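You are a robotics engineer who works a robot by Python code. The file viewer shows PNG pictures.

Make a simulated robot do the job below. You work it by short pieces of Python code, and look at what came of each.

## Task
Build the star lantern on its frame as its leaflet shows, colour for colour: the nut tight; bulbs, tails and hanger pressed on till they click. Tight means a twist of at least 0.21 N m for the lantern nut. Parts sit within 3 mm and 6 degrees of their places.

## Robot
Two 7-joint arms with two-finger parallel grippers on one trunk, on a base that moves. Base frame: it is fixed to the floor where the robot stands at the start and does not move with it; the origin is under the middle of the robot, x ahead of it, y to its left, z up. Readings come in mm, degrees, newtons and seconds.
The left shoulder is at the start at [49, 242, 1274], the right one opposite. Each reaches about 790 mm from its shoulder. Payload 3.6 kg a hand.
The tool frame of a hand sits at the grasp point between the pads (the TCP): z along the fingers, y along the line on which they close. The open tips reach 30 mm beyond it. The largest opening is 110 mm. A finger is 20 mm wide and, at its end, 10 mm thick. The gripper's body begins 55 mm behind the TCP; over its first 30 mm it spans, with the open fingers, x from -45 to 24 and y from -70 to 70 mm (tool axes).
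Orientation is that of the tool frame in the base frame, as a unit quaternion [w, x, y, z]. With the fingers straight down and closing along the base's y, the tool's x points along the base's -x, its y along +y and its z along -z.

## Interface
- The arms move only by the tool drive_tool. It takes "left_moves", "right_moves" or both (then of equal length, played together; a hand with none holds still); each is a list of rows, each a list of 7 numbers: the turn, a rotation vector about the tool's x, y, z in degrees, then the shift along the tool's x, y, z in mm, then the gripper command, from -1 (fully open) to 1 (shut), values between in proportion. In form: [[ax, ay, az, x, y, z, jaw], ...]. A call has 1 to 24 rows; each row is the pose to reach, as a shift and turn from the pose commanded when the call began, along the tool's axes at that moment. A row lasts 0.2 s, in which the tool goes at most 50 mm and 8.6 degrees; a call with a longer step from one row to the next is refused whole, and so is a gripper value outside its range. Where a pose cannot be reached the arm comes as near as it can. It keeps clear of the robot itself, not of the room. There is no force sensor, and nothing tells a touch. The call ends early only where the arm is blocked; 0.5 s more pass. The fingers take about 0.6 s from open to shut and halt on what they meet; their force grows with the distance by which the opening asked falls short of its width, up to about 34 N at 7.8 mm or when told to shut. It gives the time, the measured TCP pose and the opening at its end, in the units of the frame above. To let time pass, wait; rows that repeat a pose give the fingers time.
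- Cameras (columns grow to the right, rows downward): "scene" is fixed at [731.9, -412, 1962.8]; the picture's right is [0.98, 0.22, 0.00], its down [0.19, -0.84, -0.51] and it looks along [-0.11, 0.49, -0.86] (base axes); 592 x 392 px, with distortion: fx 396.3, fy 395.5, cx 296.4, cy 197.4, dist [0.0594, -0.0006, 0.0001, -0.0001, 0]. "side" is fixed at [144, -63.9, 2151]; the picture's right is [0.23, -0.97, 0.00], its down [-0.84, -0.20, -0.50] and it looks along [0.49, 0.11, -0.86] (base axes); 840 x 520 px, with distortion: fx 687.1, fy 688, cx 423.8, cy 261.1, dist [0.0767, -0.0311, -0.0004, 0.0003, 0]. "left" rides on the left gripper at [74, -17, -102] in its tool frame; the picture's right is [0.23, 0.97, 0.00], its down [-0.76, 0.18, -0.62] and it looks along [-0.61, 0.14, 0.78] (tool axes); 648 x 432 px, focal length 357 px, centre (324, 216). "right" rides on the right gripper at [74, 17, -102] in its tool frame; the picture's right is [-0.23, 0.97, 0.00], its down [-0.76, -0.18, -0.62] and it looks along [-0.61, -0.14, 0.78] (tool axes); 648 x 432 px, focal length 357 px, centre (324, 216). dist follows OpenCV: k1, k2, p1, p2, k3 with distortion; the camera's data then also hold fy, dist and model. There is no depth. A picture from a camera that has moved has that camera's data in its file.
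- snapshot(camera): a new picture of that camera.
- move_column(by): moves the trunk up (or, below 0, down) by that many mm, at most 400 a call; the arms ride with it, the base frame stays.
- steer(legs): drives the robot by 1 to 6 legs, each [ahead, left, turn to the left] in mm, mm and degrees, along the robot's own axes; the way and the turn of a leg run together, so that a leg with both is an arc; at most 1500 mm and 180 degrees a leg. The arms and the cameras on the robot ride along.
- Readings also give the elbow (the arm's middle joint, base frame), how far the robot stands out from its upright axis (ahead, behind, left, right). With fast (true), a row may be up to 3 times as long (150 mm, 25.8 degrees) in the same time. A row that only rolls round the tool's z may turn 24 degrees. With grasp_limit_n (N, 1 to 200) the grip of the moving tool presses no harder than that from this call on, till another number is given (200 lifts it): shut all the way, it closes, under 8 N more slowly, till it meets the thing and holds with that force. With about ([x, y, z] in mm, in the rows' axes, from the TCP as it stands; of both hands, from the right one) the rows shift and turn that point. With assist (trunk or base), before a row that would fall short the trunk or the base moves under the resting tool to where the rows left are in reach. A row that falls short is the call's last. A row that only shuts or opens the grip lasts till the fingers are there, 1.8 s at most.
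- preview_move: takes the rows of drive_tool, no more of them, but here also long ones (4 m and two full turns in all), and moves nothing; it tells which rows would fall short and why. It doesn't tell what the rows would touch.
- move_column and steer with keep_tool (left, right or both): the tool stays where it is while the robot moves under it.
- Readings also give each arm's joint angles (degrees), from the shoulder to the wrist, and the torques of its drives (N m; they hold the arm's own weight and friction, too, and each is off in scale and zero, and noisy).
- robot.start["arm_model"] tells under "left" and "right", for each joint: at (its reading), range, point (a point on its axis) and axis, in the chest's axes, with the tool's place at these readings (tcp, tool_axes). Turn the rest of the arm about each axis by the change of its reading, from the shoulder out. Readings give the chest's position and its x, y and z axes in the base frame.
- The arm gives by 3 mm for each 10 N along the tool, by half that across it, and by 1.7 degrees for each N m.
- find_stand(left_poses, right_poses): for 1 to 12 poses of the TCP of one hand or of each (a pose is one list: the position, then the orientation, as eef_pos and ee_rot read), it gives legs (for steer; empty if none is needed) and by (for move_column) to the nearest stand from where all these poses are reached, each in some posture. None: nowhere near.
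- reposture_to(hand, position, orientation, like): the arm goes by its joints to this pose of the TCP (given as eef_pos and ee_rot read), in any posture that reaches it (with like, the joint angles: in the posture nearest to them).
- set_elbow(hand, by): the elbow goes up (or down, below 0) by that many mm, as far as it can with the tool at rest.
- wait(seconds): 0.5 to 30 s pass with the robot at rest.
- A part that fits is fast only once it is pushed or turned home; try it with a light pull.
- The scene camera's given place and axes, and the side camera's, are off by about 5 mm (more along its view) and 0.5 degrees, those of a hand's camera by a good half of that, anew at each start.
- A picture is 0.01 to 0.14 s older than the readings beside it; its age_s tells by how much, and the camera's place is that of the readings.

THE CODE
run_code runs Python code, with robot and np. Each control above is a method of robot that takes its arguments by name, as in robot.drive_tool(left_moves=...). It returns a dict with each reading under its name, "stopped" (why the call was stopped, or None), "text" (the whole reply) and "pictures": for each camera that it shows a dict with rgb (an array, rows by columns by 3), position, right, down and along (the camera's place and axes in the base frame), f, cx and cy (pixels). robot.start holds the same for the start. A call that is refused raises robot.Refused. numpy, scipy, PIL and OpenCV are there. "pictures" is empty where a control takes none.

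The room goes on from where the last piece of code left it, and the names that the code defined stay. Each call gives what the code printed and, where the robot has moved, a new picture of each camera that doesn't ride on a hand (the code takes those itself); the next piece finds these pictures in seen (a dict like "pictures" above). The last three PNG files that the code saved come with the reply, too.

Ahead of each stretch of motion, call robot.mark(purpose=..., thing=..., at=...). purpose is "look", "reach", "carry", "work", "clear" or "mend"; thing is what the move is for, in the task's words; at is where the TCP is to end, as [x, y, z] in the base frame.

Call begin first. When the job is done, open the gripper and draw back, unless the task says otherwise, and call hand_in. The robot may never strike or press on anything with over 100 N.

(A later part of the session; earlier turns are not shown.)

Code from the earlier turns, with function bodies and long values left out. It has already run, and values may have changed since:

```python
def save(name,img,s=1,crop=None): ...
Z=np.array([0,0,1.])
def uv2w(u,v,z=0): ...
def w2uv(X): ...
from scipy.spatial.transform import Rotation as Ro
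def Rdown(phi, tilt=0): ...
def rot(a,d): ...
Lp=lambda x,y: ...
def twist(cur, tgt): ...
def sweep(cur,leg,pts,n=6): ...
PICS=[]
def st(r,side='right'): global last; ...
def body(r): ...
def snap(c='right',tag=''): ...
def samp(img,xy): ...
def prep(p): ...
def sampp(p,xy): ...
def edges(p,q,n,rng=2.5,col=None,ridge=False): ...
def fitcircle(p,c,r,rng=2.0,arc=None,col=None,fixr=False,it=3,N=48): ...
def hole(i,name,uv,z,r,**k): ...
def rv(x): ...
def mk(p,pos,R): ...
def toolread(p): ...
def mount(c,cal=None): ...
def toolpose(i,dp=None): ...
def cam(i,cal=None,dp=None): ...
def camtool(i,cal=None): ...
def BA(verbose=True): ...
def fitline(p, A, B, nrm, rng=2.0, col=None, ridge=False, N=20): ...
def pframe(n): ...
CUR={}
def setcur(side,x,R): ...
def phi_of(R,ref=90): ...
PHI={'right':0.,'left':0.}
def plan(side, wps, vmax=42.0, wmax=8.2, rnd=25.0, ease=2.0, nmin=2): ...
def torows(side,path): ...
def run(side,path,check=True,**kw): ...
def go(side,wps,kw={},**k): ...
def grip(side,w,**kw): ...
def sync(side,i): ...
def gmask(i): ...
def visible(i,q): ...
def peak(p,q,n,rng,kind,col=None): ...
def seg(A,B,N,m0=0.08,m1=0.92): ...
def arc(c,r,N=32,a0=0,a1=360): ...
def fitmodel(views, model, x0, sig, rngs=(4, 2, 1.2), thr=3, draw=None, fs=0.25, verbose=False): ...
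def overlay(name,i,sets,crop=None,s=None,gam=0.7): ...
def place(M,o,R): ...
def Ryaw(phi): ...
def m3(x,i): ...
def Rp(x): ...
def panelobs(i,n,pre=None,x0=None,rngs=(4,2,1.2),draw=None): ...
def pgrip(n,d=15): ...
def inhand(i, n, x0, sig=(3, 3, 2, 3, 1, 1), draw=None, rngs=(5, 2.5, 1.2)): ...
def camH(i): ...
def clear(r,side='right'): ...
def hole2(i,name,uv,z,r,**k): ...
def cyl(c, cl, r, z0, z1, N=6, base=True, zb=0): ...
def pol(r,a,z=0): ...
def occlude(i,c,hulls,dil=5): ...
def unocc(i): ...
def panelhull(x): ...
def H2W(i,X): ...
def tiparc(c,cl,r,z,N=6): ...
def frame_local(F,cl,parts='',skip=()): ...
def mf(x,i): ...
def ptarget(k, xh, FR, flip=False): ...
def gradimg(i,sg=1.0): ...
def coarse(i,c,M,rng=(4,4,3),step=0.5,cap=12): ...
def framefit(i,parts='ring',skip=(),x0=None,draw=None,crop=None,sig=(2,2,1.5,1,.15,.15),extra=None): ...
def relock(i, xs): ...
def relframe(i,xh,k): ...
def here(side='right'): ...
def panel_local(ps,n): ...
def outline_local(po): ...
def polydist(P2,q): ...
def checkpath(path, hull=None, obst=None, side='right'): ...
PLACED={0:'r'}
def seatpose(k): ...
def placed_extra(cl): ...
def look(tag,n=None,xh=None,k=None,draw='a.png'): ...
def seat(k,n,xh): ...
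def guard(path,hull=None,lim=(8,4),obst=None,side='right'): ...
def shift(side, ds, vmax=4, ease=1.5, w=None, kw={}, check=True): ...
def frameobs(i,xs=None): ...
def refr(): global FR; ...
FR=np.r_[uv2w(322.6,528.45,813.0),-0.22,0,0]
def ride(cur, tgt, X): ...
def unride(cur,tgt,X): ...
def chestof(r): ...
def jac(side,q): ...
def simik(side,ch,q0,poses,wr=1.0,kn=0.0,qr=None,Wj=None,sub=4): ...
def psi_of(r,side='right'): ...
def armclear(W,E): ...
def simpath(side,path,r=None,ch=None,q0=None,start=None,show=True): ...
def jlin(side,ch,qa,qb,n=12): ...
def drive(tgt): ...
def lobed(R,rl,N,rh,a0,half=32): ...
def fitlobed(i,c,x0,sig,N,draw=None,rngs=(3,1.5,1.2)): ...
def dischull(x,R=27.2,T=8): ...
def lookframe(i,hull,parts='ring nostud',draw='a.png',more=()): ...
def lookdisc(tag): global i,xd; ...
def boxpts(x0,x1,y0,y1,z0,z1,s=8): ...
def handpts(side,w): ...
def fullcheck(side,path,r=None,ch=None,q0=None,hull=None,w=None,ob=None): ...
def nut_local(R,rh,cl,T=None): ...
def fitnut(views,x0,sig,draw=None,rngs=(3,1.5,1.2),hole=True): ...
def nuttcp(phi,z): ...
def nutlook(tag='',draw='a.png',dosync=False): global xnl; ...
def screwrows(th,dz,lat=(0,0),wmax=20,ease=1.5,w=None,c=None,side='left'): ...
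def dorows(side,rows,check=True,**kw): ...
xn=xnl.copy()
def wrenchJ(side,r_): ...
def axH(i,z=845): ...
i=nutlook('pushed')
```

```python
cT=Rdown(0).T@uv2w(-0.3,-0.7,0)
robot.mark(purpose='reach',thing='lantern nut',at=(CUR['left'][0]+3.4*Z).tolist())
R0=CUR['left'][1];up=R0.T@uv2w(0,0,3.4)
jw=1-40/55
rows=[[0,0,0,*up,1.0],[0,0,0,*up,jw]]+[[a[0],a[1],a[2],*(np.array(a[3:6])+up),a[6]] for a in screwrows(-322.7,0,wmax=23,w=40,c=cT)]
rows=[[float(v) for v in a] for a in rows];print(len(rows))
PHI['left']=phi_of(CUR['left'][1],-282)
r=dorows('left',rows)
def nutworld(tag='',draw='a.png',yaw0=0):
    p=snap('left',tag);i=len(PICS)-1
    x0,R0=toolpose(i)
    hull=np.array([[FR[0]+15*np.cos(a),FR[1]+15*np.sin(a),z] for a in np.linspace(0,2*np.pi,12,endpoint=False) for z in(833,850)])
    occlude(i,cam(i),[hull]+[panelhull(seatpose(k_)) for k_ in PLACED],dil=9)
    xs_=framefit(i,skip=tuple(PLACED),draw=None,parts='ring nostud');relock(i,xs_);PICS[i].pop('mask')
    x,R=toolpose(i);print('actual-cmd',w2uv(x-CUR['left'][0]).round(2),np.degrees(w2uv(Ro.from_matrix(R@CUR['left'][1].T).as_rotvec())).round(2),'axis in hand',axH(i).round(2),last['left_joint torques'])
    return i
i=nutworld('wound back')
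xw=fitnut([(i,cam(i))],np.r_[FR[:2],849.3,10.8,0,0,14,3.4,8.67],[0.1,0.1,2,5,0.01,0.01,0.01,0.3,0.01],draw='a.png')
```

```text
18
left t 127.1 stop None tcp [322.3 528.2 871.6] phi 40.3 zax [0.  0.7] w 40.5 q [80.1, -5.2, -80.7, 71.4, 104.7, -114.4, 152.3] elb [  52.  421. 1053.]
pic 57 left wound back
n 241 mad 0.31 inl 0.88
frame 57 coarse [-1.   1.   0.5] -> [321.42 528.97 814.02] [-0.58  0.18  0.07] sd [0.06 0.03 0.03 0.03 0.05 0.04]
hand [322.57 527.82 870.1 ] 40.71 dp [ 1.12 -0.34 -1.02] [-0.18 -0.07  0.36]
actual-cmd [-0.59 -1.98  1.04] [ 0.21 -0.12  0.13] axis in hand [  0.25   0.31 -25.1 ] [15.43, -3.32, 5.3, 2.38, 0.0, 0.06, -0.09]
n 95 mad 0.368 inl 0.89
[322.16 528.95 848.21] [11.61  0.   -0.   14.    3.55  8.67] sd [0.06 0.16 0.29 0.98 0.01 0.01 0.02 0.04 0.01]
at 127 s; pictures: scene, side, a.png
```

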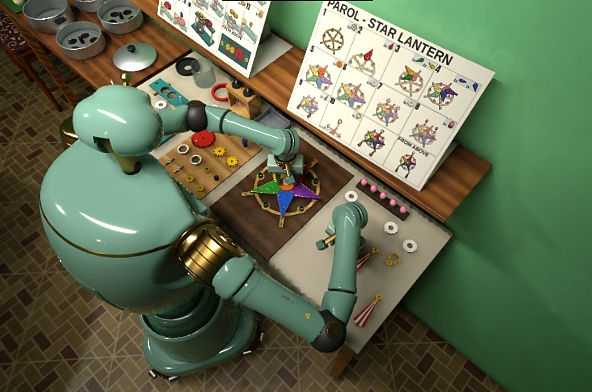

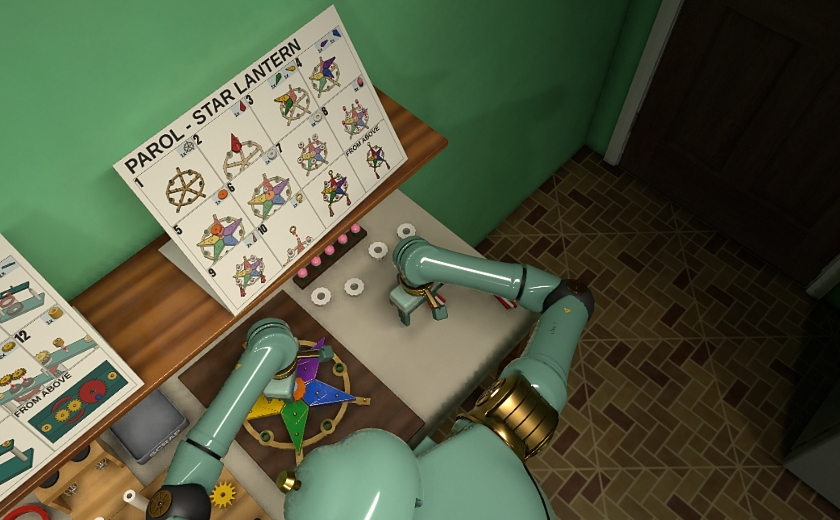

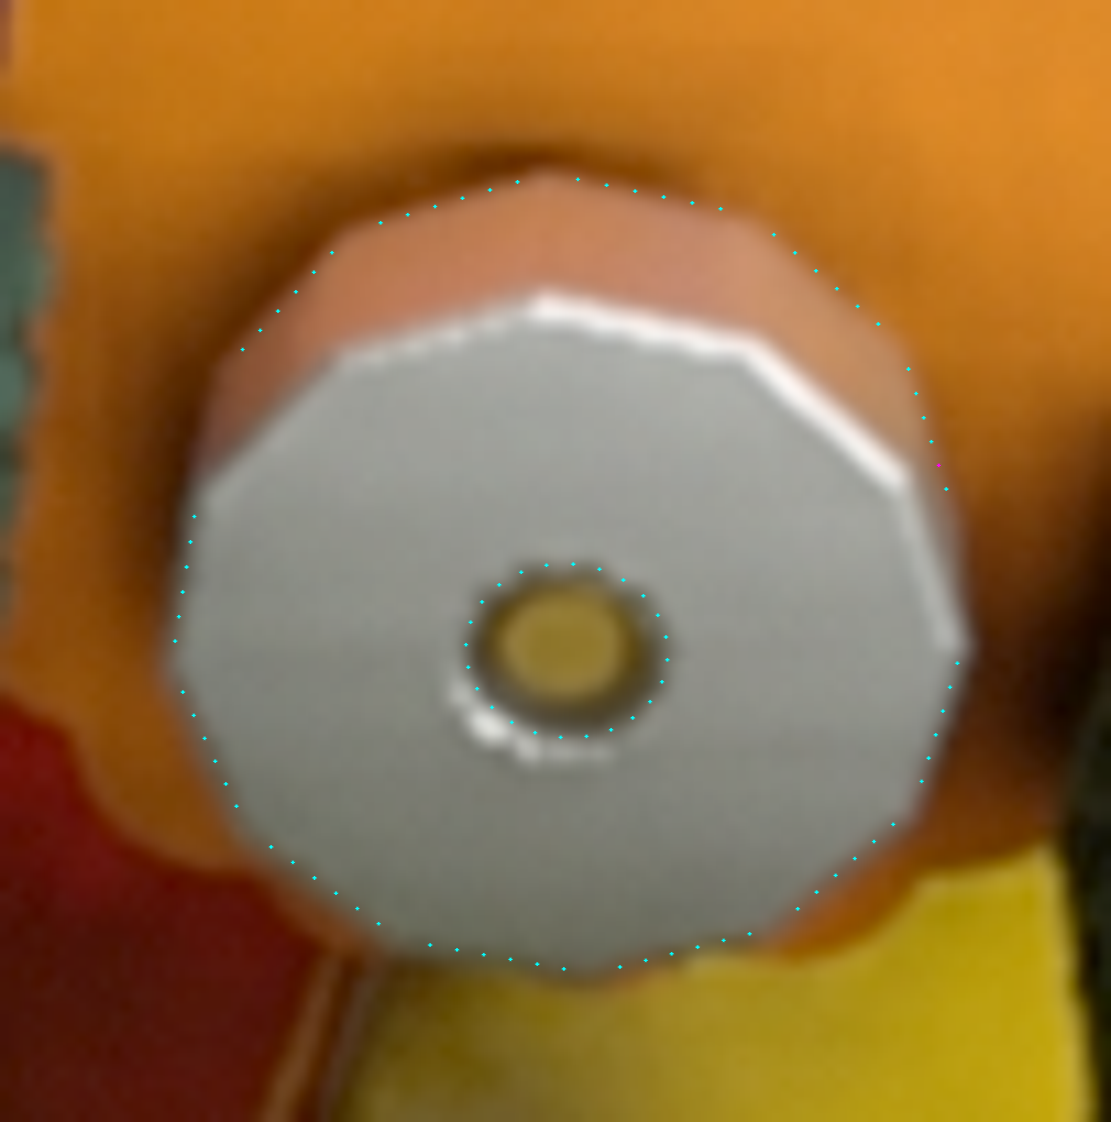

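```python
sync('left',i);PHI['left']=phi_of(CUR['left'][1],40)
d=rot(Z,40.7)@uv2w(0.5,0.3,0)+uv2w(0,0,-1.0);R0=CUR['left'][1];s=[float(v) for v in R0.T@d]
robot.mark(purpose='reach',thing='lantern nut',at=(CUR['left'][0]+d).tolist())
r=dorows('left',[[0,0,0,*s,1-32/55]]);r=grip('left',0,grasp_limit_n=15)
print(last["left joints allow a turn about the tool's z of"])
cT=Rdown(0).T@uv2w(-0.1,-0.5,0)
robot.mark(purpose='work',thing='lantern nut',at=(CUR['left'][0]-2*Z).tolist())
r=dorows('left',screwrows(180,-2.0,wmax=20,c=cT))
def nutstate(tag=''):
    i=nutworld(tag)
    xh=fitnut([(i,camH(i))],np.r_[xn[:3],0,0,0,14,3.4,8.67],[2,2,0.01,8,0.01,0.01,0.01,0.3,0.01])
    ph=phi_of(toolpose(i)[1],PHI['left'])
    xw=fitnut([(i,cam(i))],np.r_[FR[:2],toolpose(i)[0][2]-19.8,ph+xh[3],0,0,14,3.4,8.67],[0.01,0.01,2,5,0.01,0.01,0.5,0.3,0.01],draw='a.png')
    return i
i=nutstate('stroke2 180')
```

```text
sync: actual-assumed [-0.59 -1.98  1.04] [ 0.21 -0.12  0.13]
left t 127.8 stop None tcp [322.4 528.8 870.2] phi 40.3 zax [0.  0.7] w 32.2 q [80.0, -5.4, -80.7, 71.0, 104.6, -114.3, 152.0] elb [  53.  421. 1053.]
left t 128.6 stop None tcp [322.3 529.1 870.5] phi 40.3 zax [0.  0.7] w 26.4 q [80.1, -5.3, -80.7, 71.0, 104.7, -114.3, 151.9] elb [  51.  421. 1052.]
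[320.0, -20.0]
left t 131.3 stop None tcp [323.9 526.4 868.1] phi 219.98 zax [0.31 0.41] w 25.5 q [70.9, -8.0, -67.8, 71.0, 98.6, -127.7, -25.5] elb [  65.  403. 1012.]
pic 58 left stroke2 180
n 191 mad 0.297 inl 0.92
frame 58 coarse [ 1. -1.  0.] -> [323.29 527.36 813.23] [-0.47  0.09 -0.22] sd [0.07 0.04 0.03 0.04 0.06 0.05]
hand [322.82 528.06 868.64] 220.23 dp [-0.47  1.18 -0.23] [-0.09  0.22  0.25]
actual-cmd [-0.43  0.58  1.55] [-0.23  0.05 -0.47] axis in hand [ 1.000e-02 -3.500e-01 -2.364e+01] [14.03, -4.02, 4.14, 2.61, -0.53, 0.02, -0.1]
n 65 mad 0.248 inl 0.86
[ -0.08  -0.52 -19.8 ] [ 7.9  -0.   -0.   13.81  3.55  8.67] sd [0.03 0.03 0.01 0.67 0.01 0.01 0.02 0.05 0.01]
n 66 mad 0.286 inl 0.79
[322.61 528.46 848.56] [-132.37    0.      0.     13.84    3.48    8.67] sd [0.02 0.01 0.05 0.88 0.01 0.01 0.03 0.05 0.01]
at 131 s; pictures: scene, side, a.png
```

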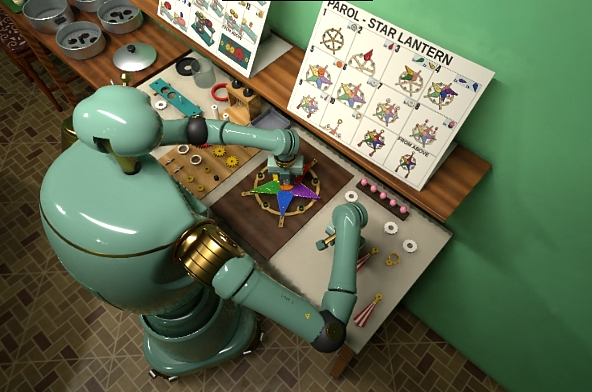

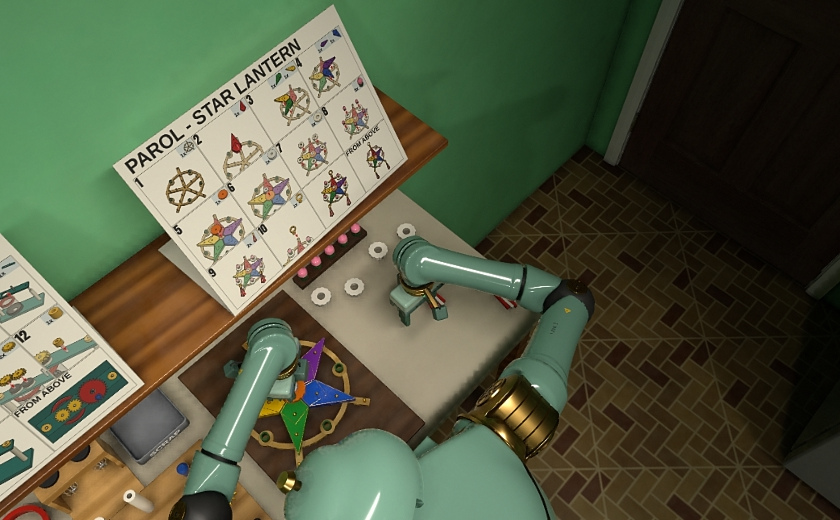

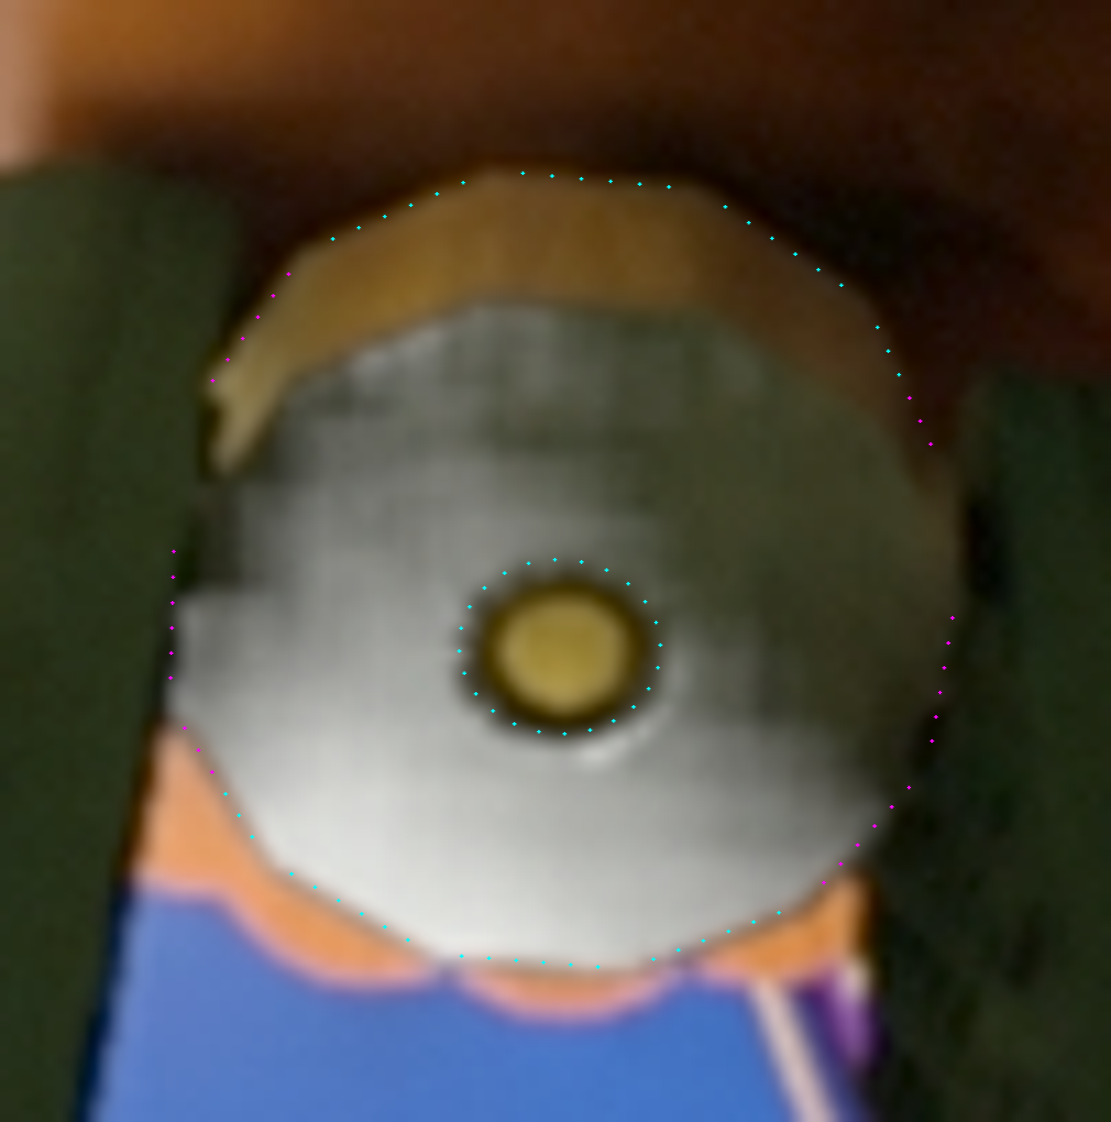

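```python
PHI['left']=phi_of(CUR['left'][1],-140)
print(last["left joints allow a turn about the tool's z of"])
robot.mark(purpose='work',thing='lantern nut',at=(CUR['left'][0]-0.3*Z).tolist())
r=dorows('left',screwrows(140,-0.3,wmax=20,c=cT))
i=nutstate('stroke2 320')
```

```text
[140.0, -200.0]
left t 133.4 stop None tcp [320.8 528.4 867.9] phi 80.02 zax [-0.19  0.43] w 25.5 q [66.8, -9.7, -61.8, 70.8, 95.3, -134.0, -164.9] elb [  73.  389. 1001.]
pic 59 left stroke2 320
n 234 mad 0.325 inl 0.87
frame 59 coarse [-2. -0.  0.] -> [320.53 528.   813.3 ] [-0.61  0.08  0.08] sd [0.05 0.07 0.04 0.04 0.06 0.05]
hand [322.25 528.64 867.95] 80.44 dp [ 2.    0.52 -0.3 ] [-0.08 -0.08  0.39]
actual-cmd [-0.27  0.54  1.16] [-0.16  0.17 -0.27] axis in hand [ -0.28  -0.43 -22.95] [12.52, -6.54, 3.33, 3.77, 0.24, 0.52, -0.1]
n 62 mad 0.217 inl 0.94
[ -0.25  -0.05 -19.8 ] [ 6.82  0.   -0.   14.02  3.46  8.67] sd [0.03 0.02 0.01 0.62 0.01 0.01 0.02 0.03 0.01]
n 61 mad 0.245 inl 0.95
[322.53 528.57 848.67] [-271.94    0.     -0.     13.99    3.39    8.67] sd [0.01 0.04 0.06 0.71 0.01 0.01 0.02 0.03 0.01]
at 133 s; pictures: scene, side, a.png
```

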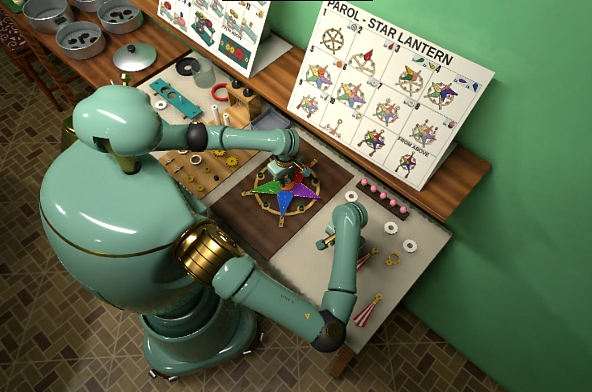

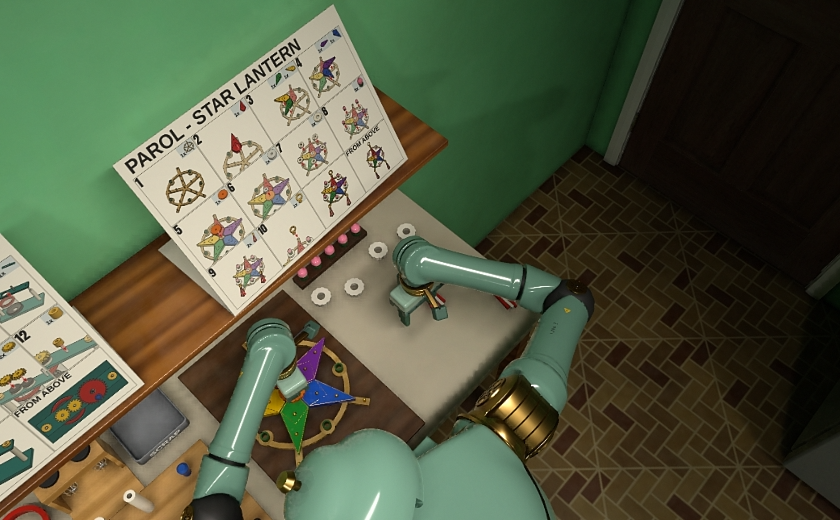

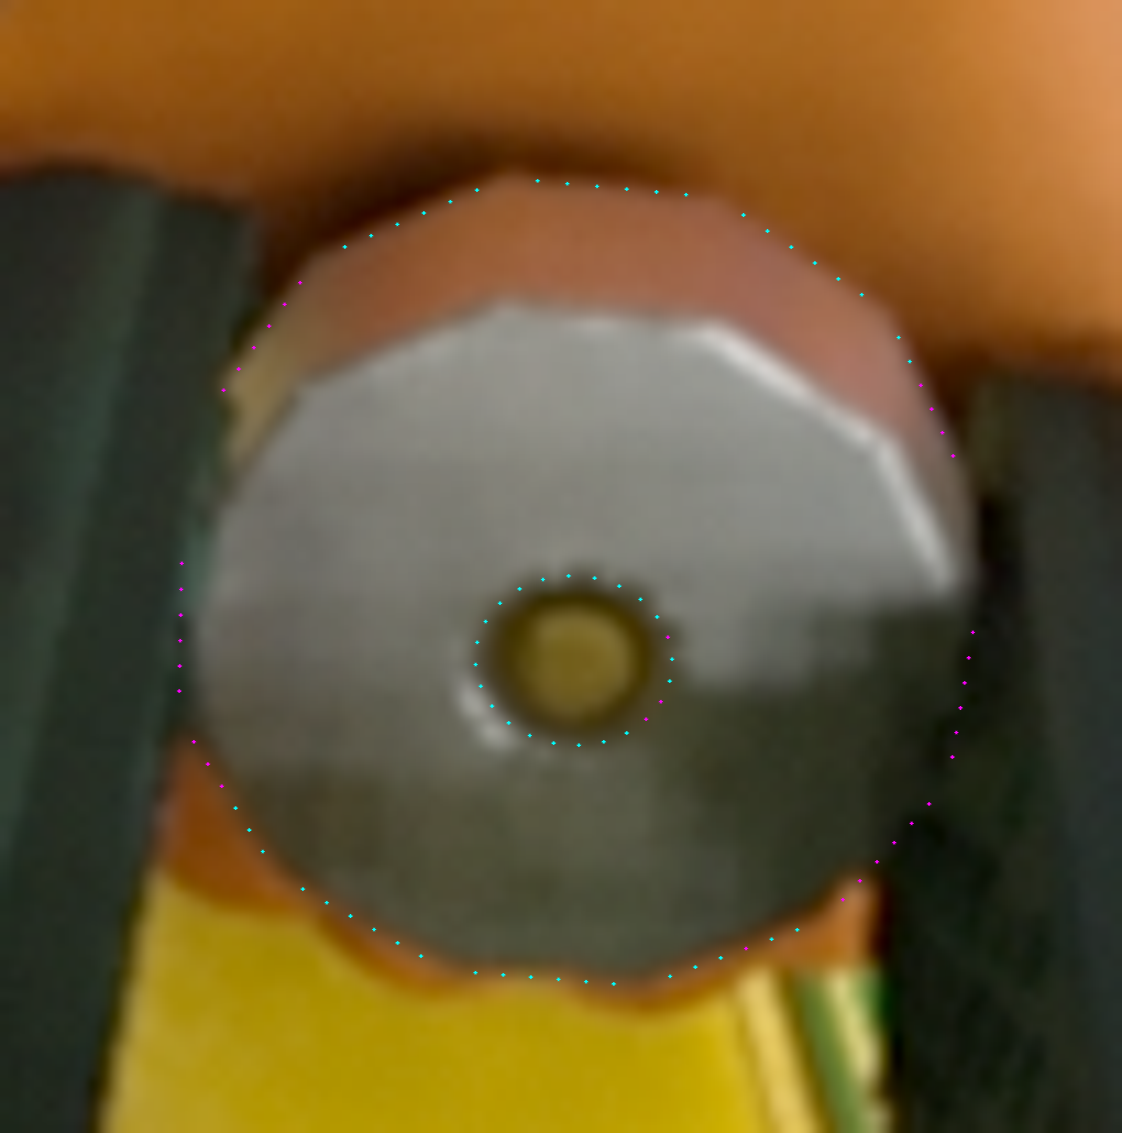

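```python
def tipoff(i,yaw):
    m_=PICS[i].pop('mask',None);c=cam(i)
    import io,contextlib
    with contextlib.redirect_stdout(io.StringIO()):
        xw=fitnut([(i,c)],np.r_[FR[:2],toolpose(i)[0][2]-19.8,yaw,0,0,14,3.4,8.67],[0.001,0.001,2,5,0.01,0.01,0.5,0.3,0.01])
        m=lambda x,i:[(*arc(x[:3],x[3],20),'edge',None)]
        xt,sd=fitmodel([(i,c)],m,np.r_[FR[:2],848.5,2.0],[1,1,0.001,0.3],rngs=(1.5,1.2,1.0))
    print(i,'nut z',xw[2].round(2),'R',xw[6].round(2),'yaw',xw[3].round(1),'tip',w2uv(xt[:3]).round(2),xt[3].round(2),'hand z',toolpose(i)[0][2].round(2))
    return xw
for i,yw in((55,71),(56,71),(57,11),(58,-132),(59,-272)): tipoff(i,yw)
```

```text
55 nut z 849.86 R 13.99 yaw 72.3 tip [322.37 528.81 848.5 ] 2.0 hand z 869.15
56 nut z 849.82 R 14.04 yaw 72.7 tip [322.37 528.81 848.5 ] 2.02 hand z 869.12
57 nut z 849.29 R 13.85 yaw 11.5 tip [322.52 528.85 848.5 ] 2.04 hand z 870.1
58 nut z 848.56 R 13.83 yaw -132.3 tip [322.9 528.4 848.5] 2.11 hand z 868.64
59 nut z 848.79 R 13.98 yaw -271.9 tip [322.42 528.53 848.5 ] 1.96 hand z 867.95
at 133 s; pictures: none, as the robot has not moved
```

```python
def windback(th,up=0.0,w=37):
    R0=CUR['left'][1];u_=R0.T@uv2w(0,0,up)
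    rows=[[0,0,0,0,0,0,1-w/55]]+screwrows(-th,up,wmax=23,w=w,c=cT)
    return dorows('left',[[float(v) for v in a] for a in rows])
PHI['left']=phi_of(CUR['left'][1],-280)
robot.mark(purpose='reach',thing='lantern nut',at=(CUR['left'][0]).tolist())
r=windback(330,up=0.3)
i=nutworld('wound back');tipoff(i,-272+300);print(last["left joints allow a turn about the tool's z of"],PHI)
```

```text
left t 137.4 stop None tcp [322.4 528.3 867.2] phi 50.52 zax [0.05 0.57] w 36.6 q [79.7, -5.4, -80.7, 70.8, 104.3, -114.2, 162.1] elb [  52.  421. 1050.]
pic 60 left wound back
n 269 mad 0.369 inl 0.85
frame 60 coarse [-2.   0.5  0. ] -> [320.4  529.17 813.25] [-0.39 -0.07  0.05] sd [0.05 0.04 0.04 0.02 0.07 0.04]
hand [323.74 527.88 867.06] 50.67 dp [ 2.15 -0.78 -0.25] [ 0.07 -0.05  0.17]
actual-cmd [ 1.06 -0.44 -0.04] [ 0.13  0.08 -0.04] axis in hand [ -0.48   1.09 -22.06] [15.66, -3.65, 5.05, 2.36, -0.11, 0.18, -0.06]
60 nut z 848.8 R 14.01 yaw 27.3 tip [322.35 528.55 848.5 ] 2.02 hand z 867.06
[330.0, -10.0] {'right': np.float64(-3.1265505314007953), 'left': np.float64(50.70662871033164)}
at 137 s; pictures: scene, side
```

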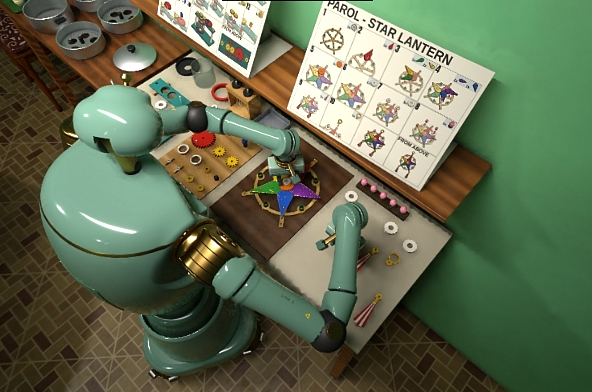

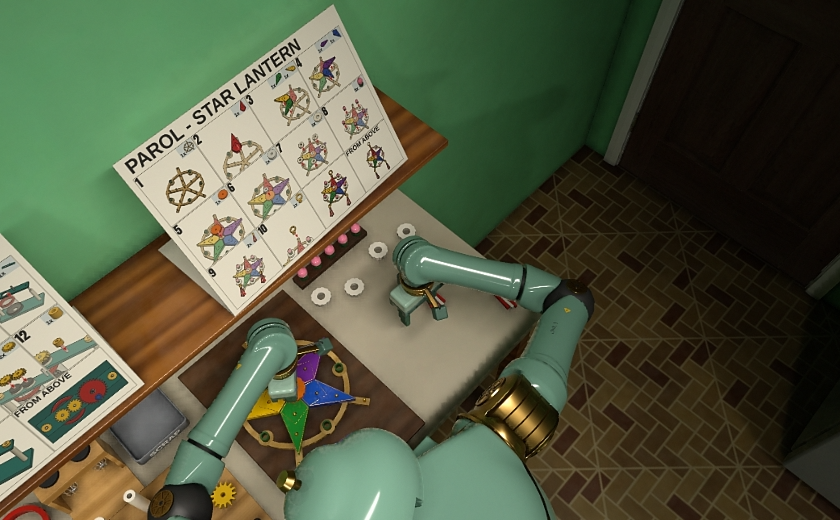

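```python
r=grip('left',0,grasp_limit_n=15)
cT=Rdown(0).T@uv2w(-0.3,0.5,0)
robot.mark(purpose='work',thing='lantern nut',at=(CUR['left'][0]-1.3*Z).tolist())
r=dorows('left',screwrows(330,-1.3,wmax=22,c=cT))
i=nutstate('stroke3');tipoff(i,-272)
```

```text
left t 138.1 stop None tcp [322.7 527.9 867.2] phi 50.05 zax [0.05 0.57] w 27.1 q [79.7, -5.5, -80.6, 70.8, 104.3, -114.3, 161.7] elb [  51.  419. 1052.]
left t 141.9 stop None tcp [322.1 528.9 866.5] phi 79.87 zax [0.09 0.13] w 25.4 q [67.1, -9.7, -62.2, 70.5, 95.4, -133.2, -165.5] elb [ 71. 389. 999.]
pic 61 left stroke3
n 224 mad 0.331 inl 0.88
frame 61 coarse [-3.   1.   0.5] -> [319.9  528.63 813.52] [-0.91  0.08  0.03] sd [0.05 0.08 0.04 0.04 0.07 0.06]
hand [323.19 528.78 866.34] 80.54 dp [ 2.67 -0.1  -0.52] [-0.07 -0.03  0.69]
actual-cmd [0.54 0.16 0.54] [-0.45 -0.01 -0.17] axis in hand [ -0.46   0.56 -21.34] [15.2, -4.23, 4.02, 3.91, -0.59, -0.14, -0.08]
n 30 mad 0.594 inl 0.77
[ -0.28   0.14 -19.8 ] [ 9.05 -0.   -0.   14.    2.84  8.67] sd [0.15 0.13 0.02 4.55 0.02 0.02 0.02 0.1  0.02]
n 54 mad 0.456 inl 0.8
[322.6  528.45 847.78] [-271.06    0.      0.     14.06    3.63    8.67] sd [0.02 0.02 0.1  2.08 0.02 0.02 0.07 0.06 0.02]
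61 nut z 847.84 R 14.06 yaw -276.7 tip [322.37 528.77 848.5 ] 1.96 hand z 866.34
at 142 s; pictures: scene, side, a.png
```

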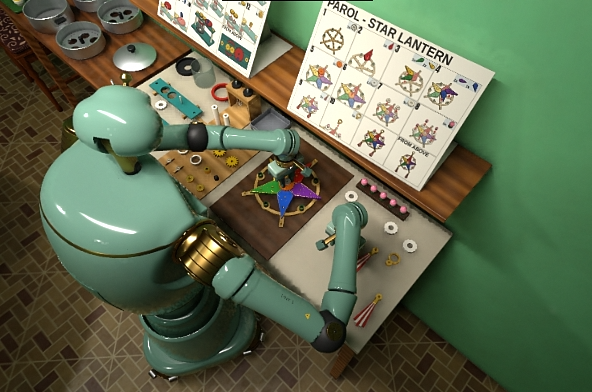

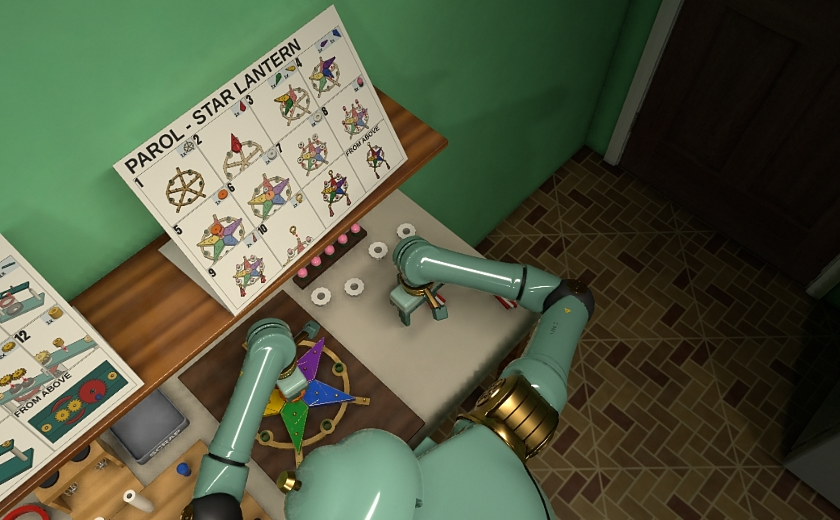

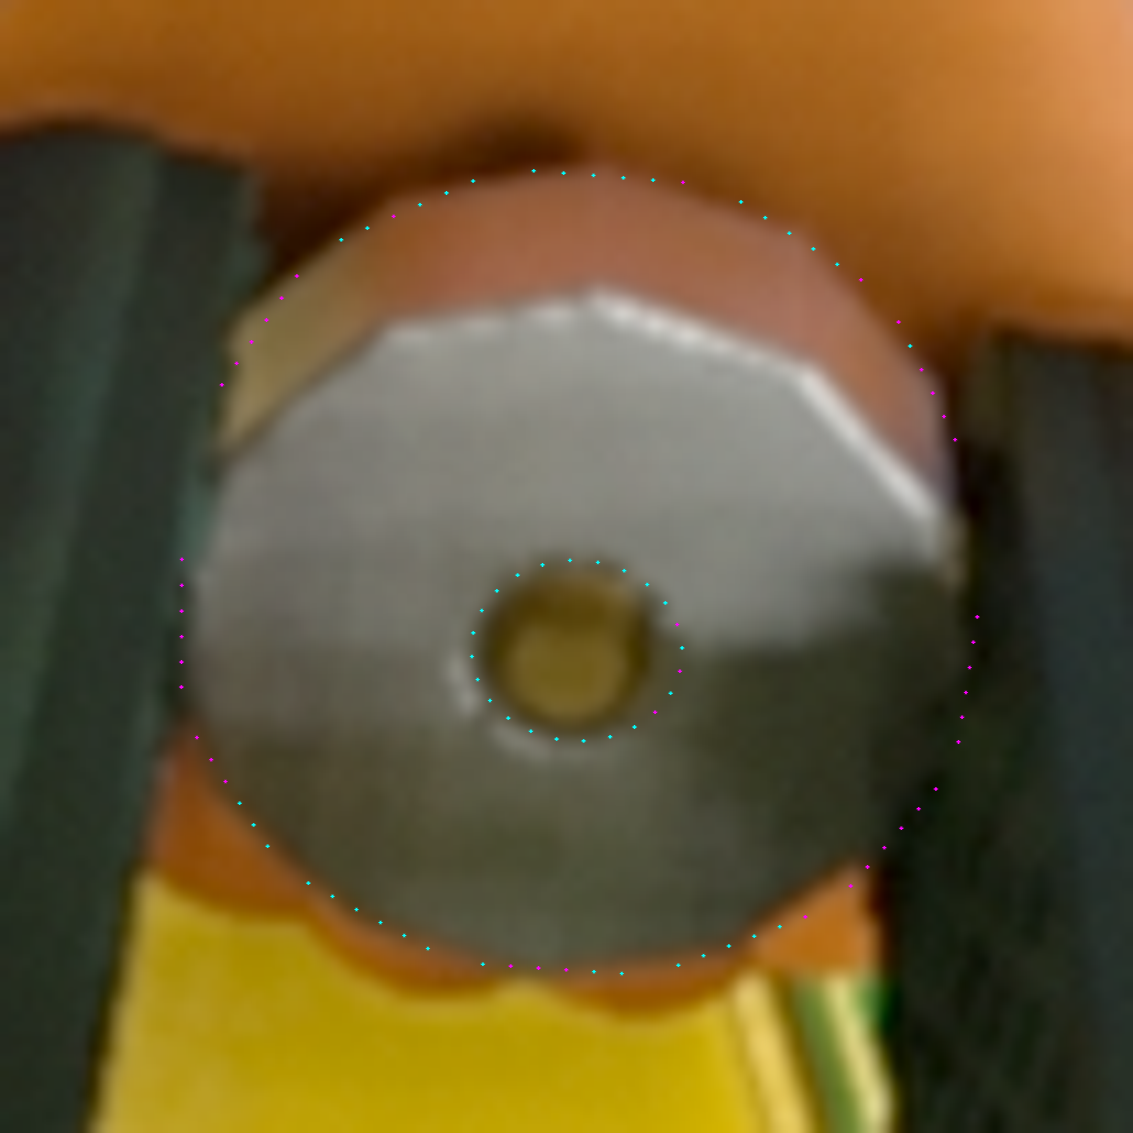

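```python
tipoff(61,80.5-7.3)
PHI['left']=phi_of(CUR['left'][1],-280)
robot.mark(purpose='reach',thing='lantern nut',at=(CUR['left'][0]+1.5*Z).tolist())
r=windback(330,up=1.5,w=35)
i=nutworld('wound back');tipoff(i,73.2-30);print(last["left joints allow a turn about the tool's z of"],PHI)
save('a.png',PICS[i]['rgb'],10,crop=[265,115,365,215])
```

```text
61 nut z 847.87 R 14.03 yaw 74.0 tip [322.37 528.77 848.5 ] 1.96 hand z 866.34
left t 145.7 stop None tcp [322.2 529.5 866.7] phi 50.36 zax [-0.3   0.49] w 35.6 q [79.6, -5.6, -80.4, 70.3, 104.3, -114.6, 161.8] elb [  51.  422. 1047.]
pic 62 left wound back
n 267 mad 0.36 inl 0.85
frame 62 coarse [-2.5  1.   0. ] -> [320.29 529.66 813.07] [-0.41 -0.03  0.19] sd [0.05 0.03 0.03 0.02 0.06 0.04]
hand [323.09 528.43 866.55] 50.68 dp [ 2.14 -1.23 -0.07] [ 0.03 -0.19  0.19]
actual-cmd [ 0.41  0.11 -0.75] [-0.08  0.15 -0.02] axis in hand [ -0.41   0.27 -21.55] [15.67, -4.52, 5.07, 2.12, 0.03, 0.14, -0.05]
62 nut z 847.96 R 14.01 yaw 43.0 tip [322.42 528.48 848.5 ] 1.97 hand z 866.55
[330.0, -10.0] {'right': np.float64(-3.1265505314007953), 'left': np.float64(50.70662871033164)}
at 146 s; pictures: scene, side, a.png
```

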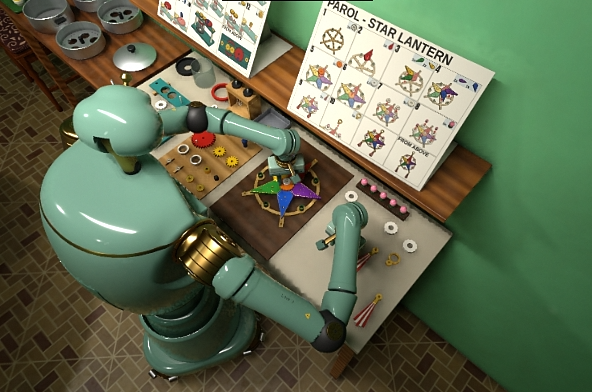

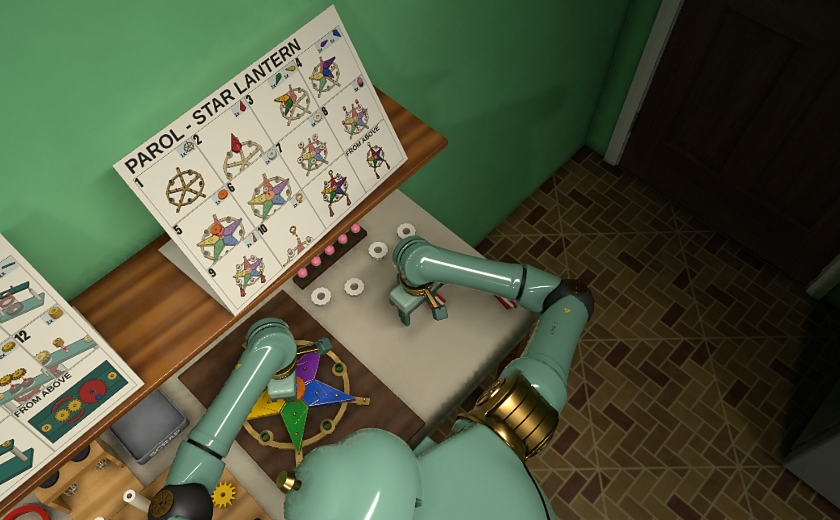

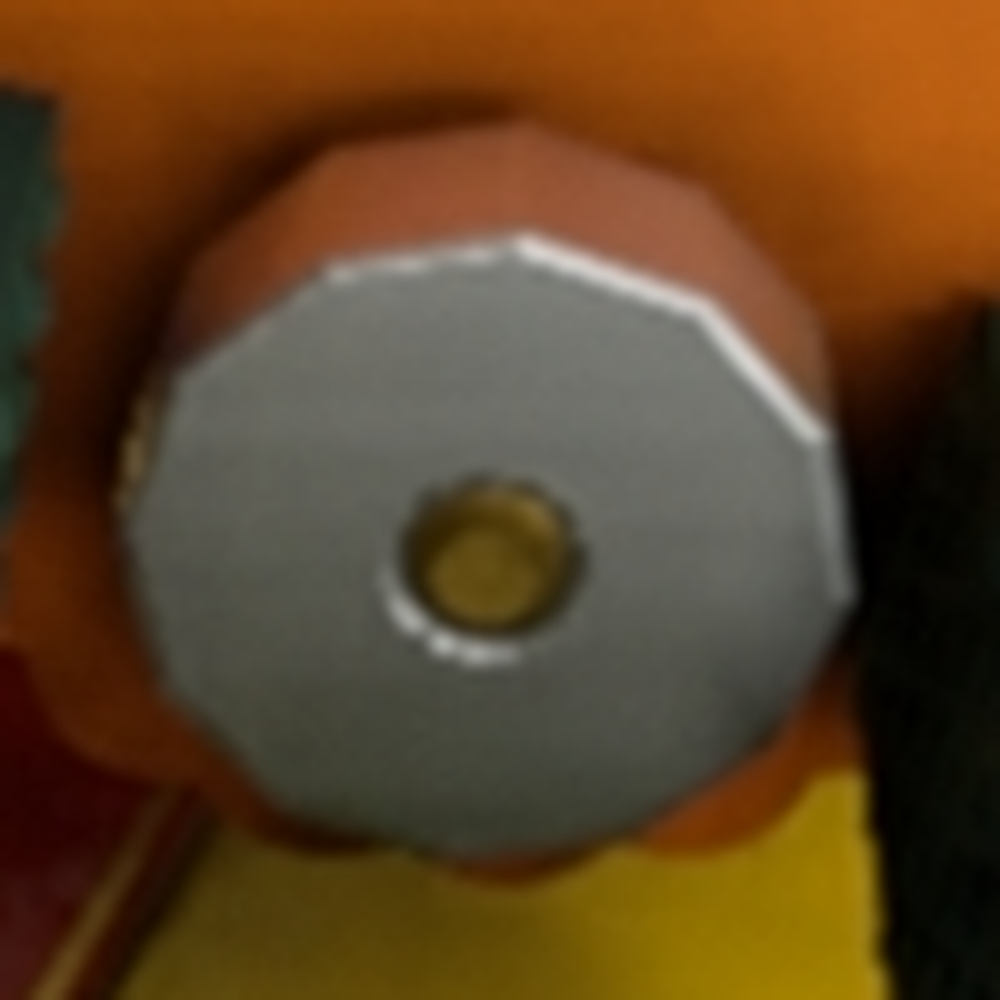

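```python
r=grip('left',0,grasp_limit_n=15)
cT=Rdown(0).T@uv2w(-0.25,0.0,0)
robot.mark(purpose='work',thing='lantern nut',at=(CUR['left'][0]-1.2*Z).tolist())
r=dorows('left',screwrows(330,-1.3,wmax=22,c=cT,ease=2.5))
i=nutworld('stroke4');tipoff(i,73.2);tipoff(i,88)
save('a.png',PICS[i]['rgb'],10,crop=[265,115,365,215])
```

```text
left t 146.7 stop None tcp [323.1 529.  868.2] phi 50.11 zax [0.15 0.45] w 27.5 q [79.5, -5.5, -80.3, 70.7, 104.3, -114.5, 161.5] elb [  51.  422. 1047.]
left t 150.6 stop None tcp [321.6 527.5 865.8] phi 80.23 zax [0.17 0.38] w 25.3 q [66.3, -10.0, -61.2, 70.6, 94.5, -134.0, -165.2] elb [ 78. 387. 998.]
pic 63 left stroke4
n 219 mad 0.339 inl 0.89
frame 63 coarse [-2.   0.5 -0.5] -> [320.5  528.6  812.87] [-0.66  0.18 -0.04] sd [0.06 0.1  0.04 0.06 0.08 0.07]
hand [323.45 528.72 866.16] 80.62 dp [2.14 0.03 0.13] [-0.18  0.04  0.44]
actual-cmd [0.89 0.35 0.16] [-0.33 -0.03 -0.09] axis in hand [ -0.49   0.83 -21.15] [14.29, -5.29, 3.88, 4.48, -0.25, 0.13, -0.09]
63 nut z 846.99 R 13.98 yaw 74.1 tip [322.21 528.87 848.5 ] 1.98 hand z 866.16
63 nut z 847.12 R 13.99 yaw 88.7 tip [322.21 528.87 848.5 ] 1.98 hand z 866.16
at 151 s; pictures: scene, side, a.png
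```

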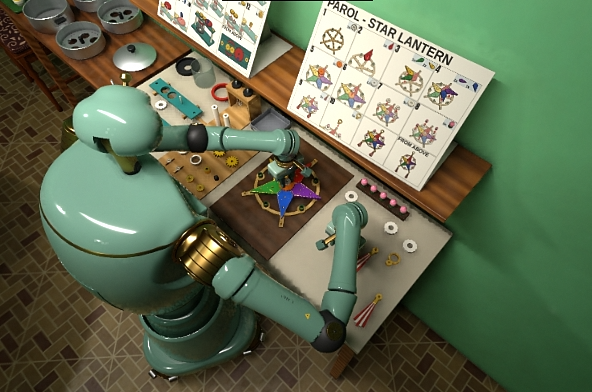

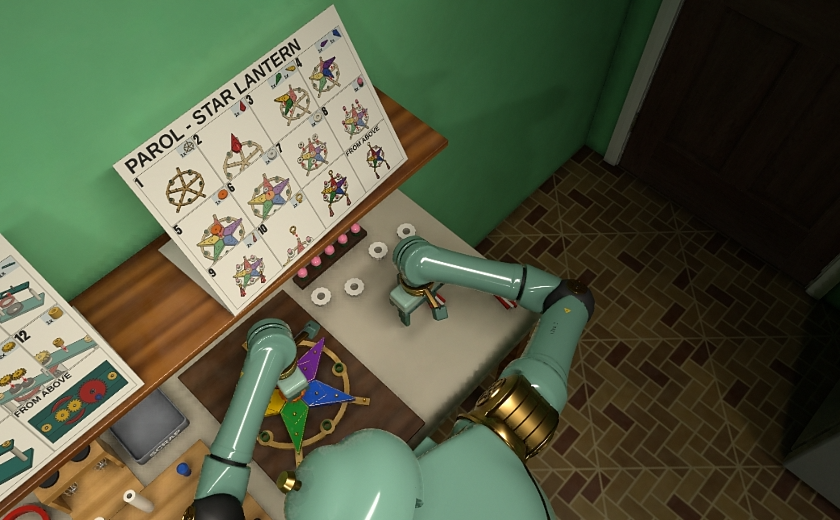

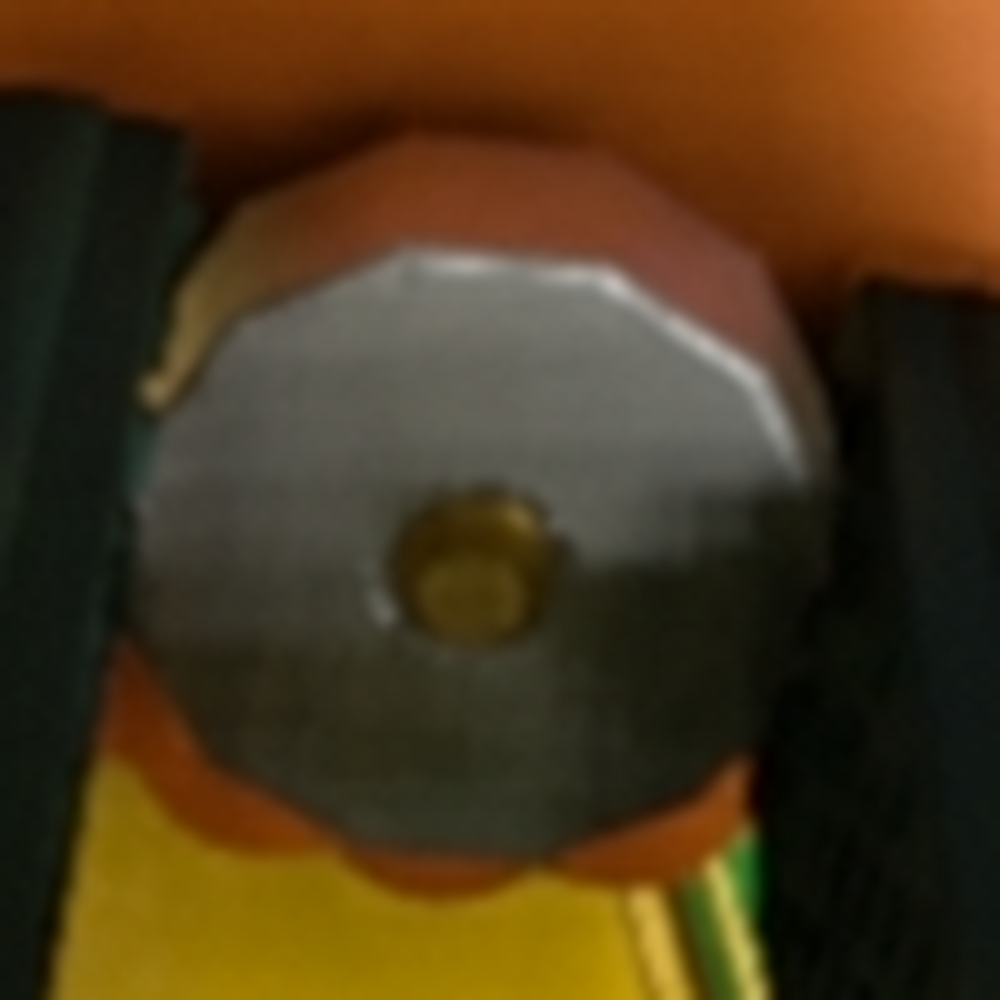

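```python
PHI['left']=phi_of(CUR['left'][1],-280)
robot.mark(purpose='reach',thing='lantern nut',at=(CUR['left'][0]+0.8*Z).tolist())
r=windback(330,up=0.8,w=35)
i=nutworld('wound back');tipoff(i,58.7)
j=1.0;r=dorows('left',[[0,0,0,0,0,0,1.0]]*2,grasp_limit_n=15)
robot.mark(purpose='work',thing='lantern nut',at=(CUR['left'][0]-1.0*Z).tolist())
for k in range(3):
    r=dorows('left',screwrows(110,-0.35,wmax=20,c=cT,ease=1.5));print(r['left_joint torques'])
    i=nutworld('stroke5');ph=phi_of(toolpose(i)[1]);tipoff(i,ph+7.5);tipoff(i,ph-7.5)
    if r['left_joint torques'][6]<-0.18: break
save('a.png',PICS[i]['rgb'],10,crop=[265,115,365,215])
```

```text
left t 154.7 stop None tcp [321.8 527.4 868.7] phi 50.11 zax [0.02 0.23] w 35.5 q [79.6, -5.4, -80.3, 70.9, 104.6, -114.8, 161.9] elb [  51.  421. 1052.]
pic 64 left wound back
n 267 mad 0.39 inl 0.85
frame 64 coarse [-2.   0.5  0. ] -> [320.56 528.94 813.36] [-0.49 -0.11  0.06] sd [0.05 0.04 0.04 0.03 0.08 0.04]
hand [322.81 527.19 867.75] 50.41 dp [ 1.99 -0.6  -0.36] [ 0.11 -0.06  0.27]
actual-cmd [ 0.13 -1.13  0.95] [-0.16  0.05 -0.29] axis in hand [  0.71   0.89 -22.75] [14.75, -4.31, 5.51, 2.16, -0.12, 0.23, -0.06]
64 nut z 847.12 R 13.99 yaw 57.6 tip [322.14 528.71 848.5 ] 2.07 hand z 867.75
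left t 155.8 stop None tcp [321.9 528.  868.3] phi 50.27 zax [0.15 0.45] w 27.4 q [79.6, -5.3, -80.2, 70.9, 104.4, -114.6, 161.9] elb [  51.  421. 1052.]
left t 157.9 stop None tcp [322.6 528.4 866.7] phi -59.77 zax [0.03 0.41] w 25.5 q [73.8, -6.9, -72.1, 70.6, 100.4, -123.1, 53.5] elb [  59.  407. 1027.]
[14.69, -4.74, 4.63, 2.77, -0.23, 0.04, -0.08]
pic 65 left stroke5
n 225 mad 0.298 inl 0.91
frame 65 coarse [1. 0. 0.] -> [323.35 528.66 812.95] [-0.56  0.03 -0.09] sd [0.04 0.07 0.03 0.04 0.06 0.05]
hand [322.06 527.67 866.75] -59.49 dp [-0.66 -0.18  0.05] [-0.03  0.09  0.34]
actual-cmd [-0.59 -0.24  0.31] [-0.2   0.16 -0.19] axis in hand [ -0.28   0.82 -21.76] [14.69, -4.74, 4.63, 2.77, -0.23, 0.04, -0.08]
65 nut z 846.82 R 14.13 yaw -40.1 tip [322.97 528.57 848.5 ] 2.04 hand z 866.75
65 nut z 846.9 R 14.0 yaw -68.2 tip [322.97 528.57 848.5 ] 2.04 hand z 866.75
left t 159.9 stop None tcp [322.7 528.5 866.4] phi 189.89 zax [0.19 0.42] w 25.3 q [69.5, -8.4, -66.0, 70.7, 97.1, -129.2, -56.0] elb [  68.  400. 1011.]
[16.33, -4.66, 4.87, 3.19, -0.6, -0.29, -0.02]
pic 66 left stroke5
n 250 mad 0.294 inl 0.93
frame 66 coarse [-0.5 -1.5  0. ] -> [322.26 526.74 813.  ] [-0.52 -0.05 -0.14] sd [0.05 0.02 0.02 0.02 0.04 0.03]
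hand [322.29 529.22 866.43] 190.16 dp [ 0.46  1.66 -0.  ] [0.05 0.14 0.3 ]
actual-cmd [0.01 1.14 0.33] [-0.1   0.04 -0.55] axis in hand [ -0.12   0.97 -21.42] [16.33, -4.66, 4.87, 3.19, -0.6, -0.29, -0.02]
66 nut z 846.19 R 13.87 yaw 202.8 tip [322.64 528.47 848.5 ] 1.99 hand z 866.43
66 nut z 845.92 R 13.87 yaw 182.3 tip [322.64 528.47 848.5 ] 1.99 hand z 866.43
left t 161.7 stop None tcp [322.  528.6 866.8] phi 79.87 zax [0.3  0.29] w 25.3 q [66.6, -9.8, -61.7, 70.7, 94.7, -133.3, -165.5] elb [ 72. 391. 999.]
[14.85, -4.58, 4.35, 4.11, -0.57, -0.09, -0.09]
pic 67 left stroke5
n 223 mad 0.311 inl 0.89
frame 67 coarse [-2.   0.5  0. ] -> [320.62 528.39 813.34] [-0.78  0.12  0.02] sd [0.05 0.08 0.03 0.04 0.07 0.05]
hand [323.43 528.69 866.15] 80.57 dp [ 1.96  0.18 -0.34] [-0.12 -0.02  0.56]
actual-cmd [0.87 0.31 0.4 ] [-0.32 -0.18 -0.14] axis in hand [ -0.46   0.86 -21.14] [14.85, -4.58, 4.35, 4.11, -0.57, -0.09, -0.09]
67 nut z 846.27 R 14.02 yaw 88.2 tip [322.34 528.77 848.5 ] 1.89 hand z 866.15
67 nut z 846.3 R 13.99 yaw 73.6 tip [322.34 528.77 848.5 ] 1.89 hand z 866.15
at 162 s; pictures: scene, side, a.png
```

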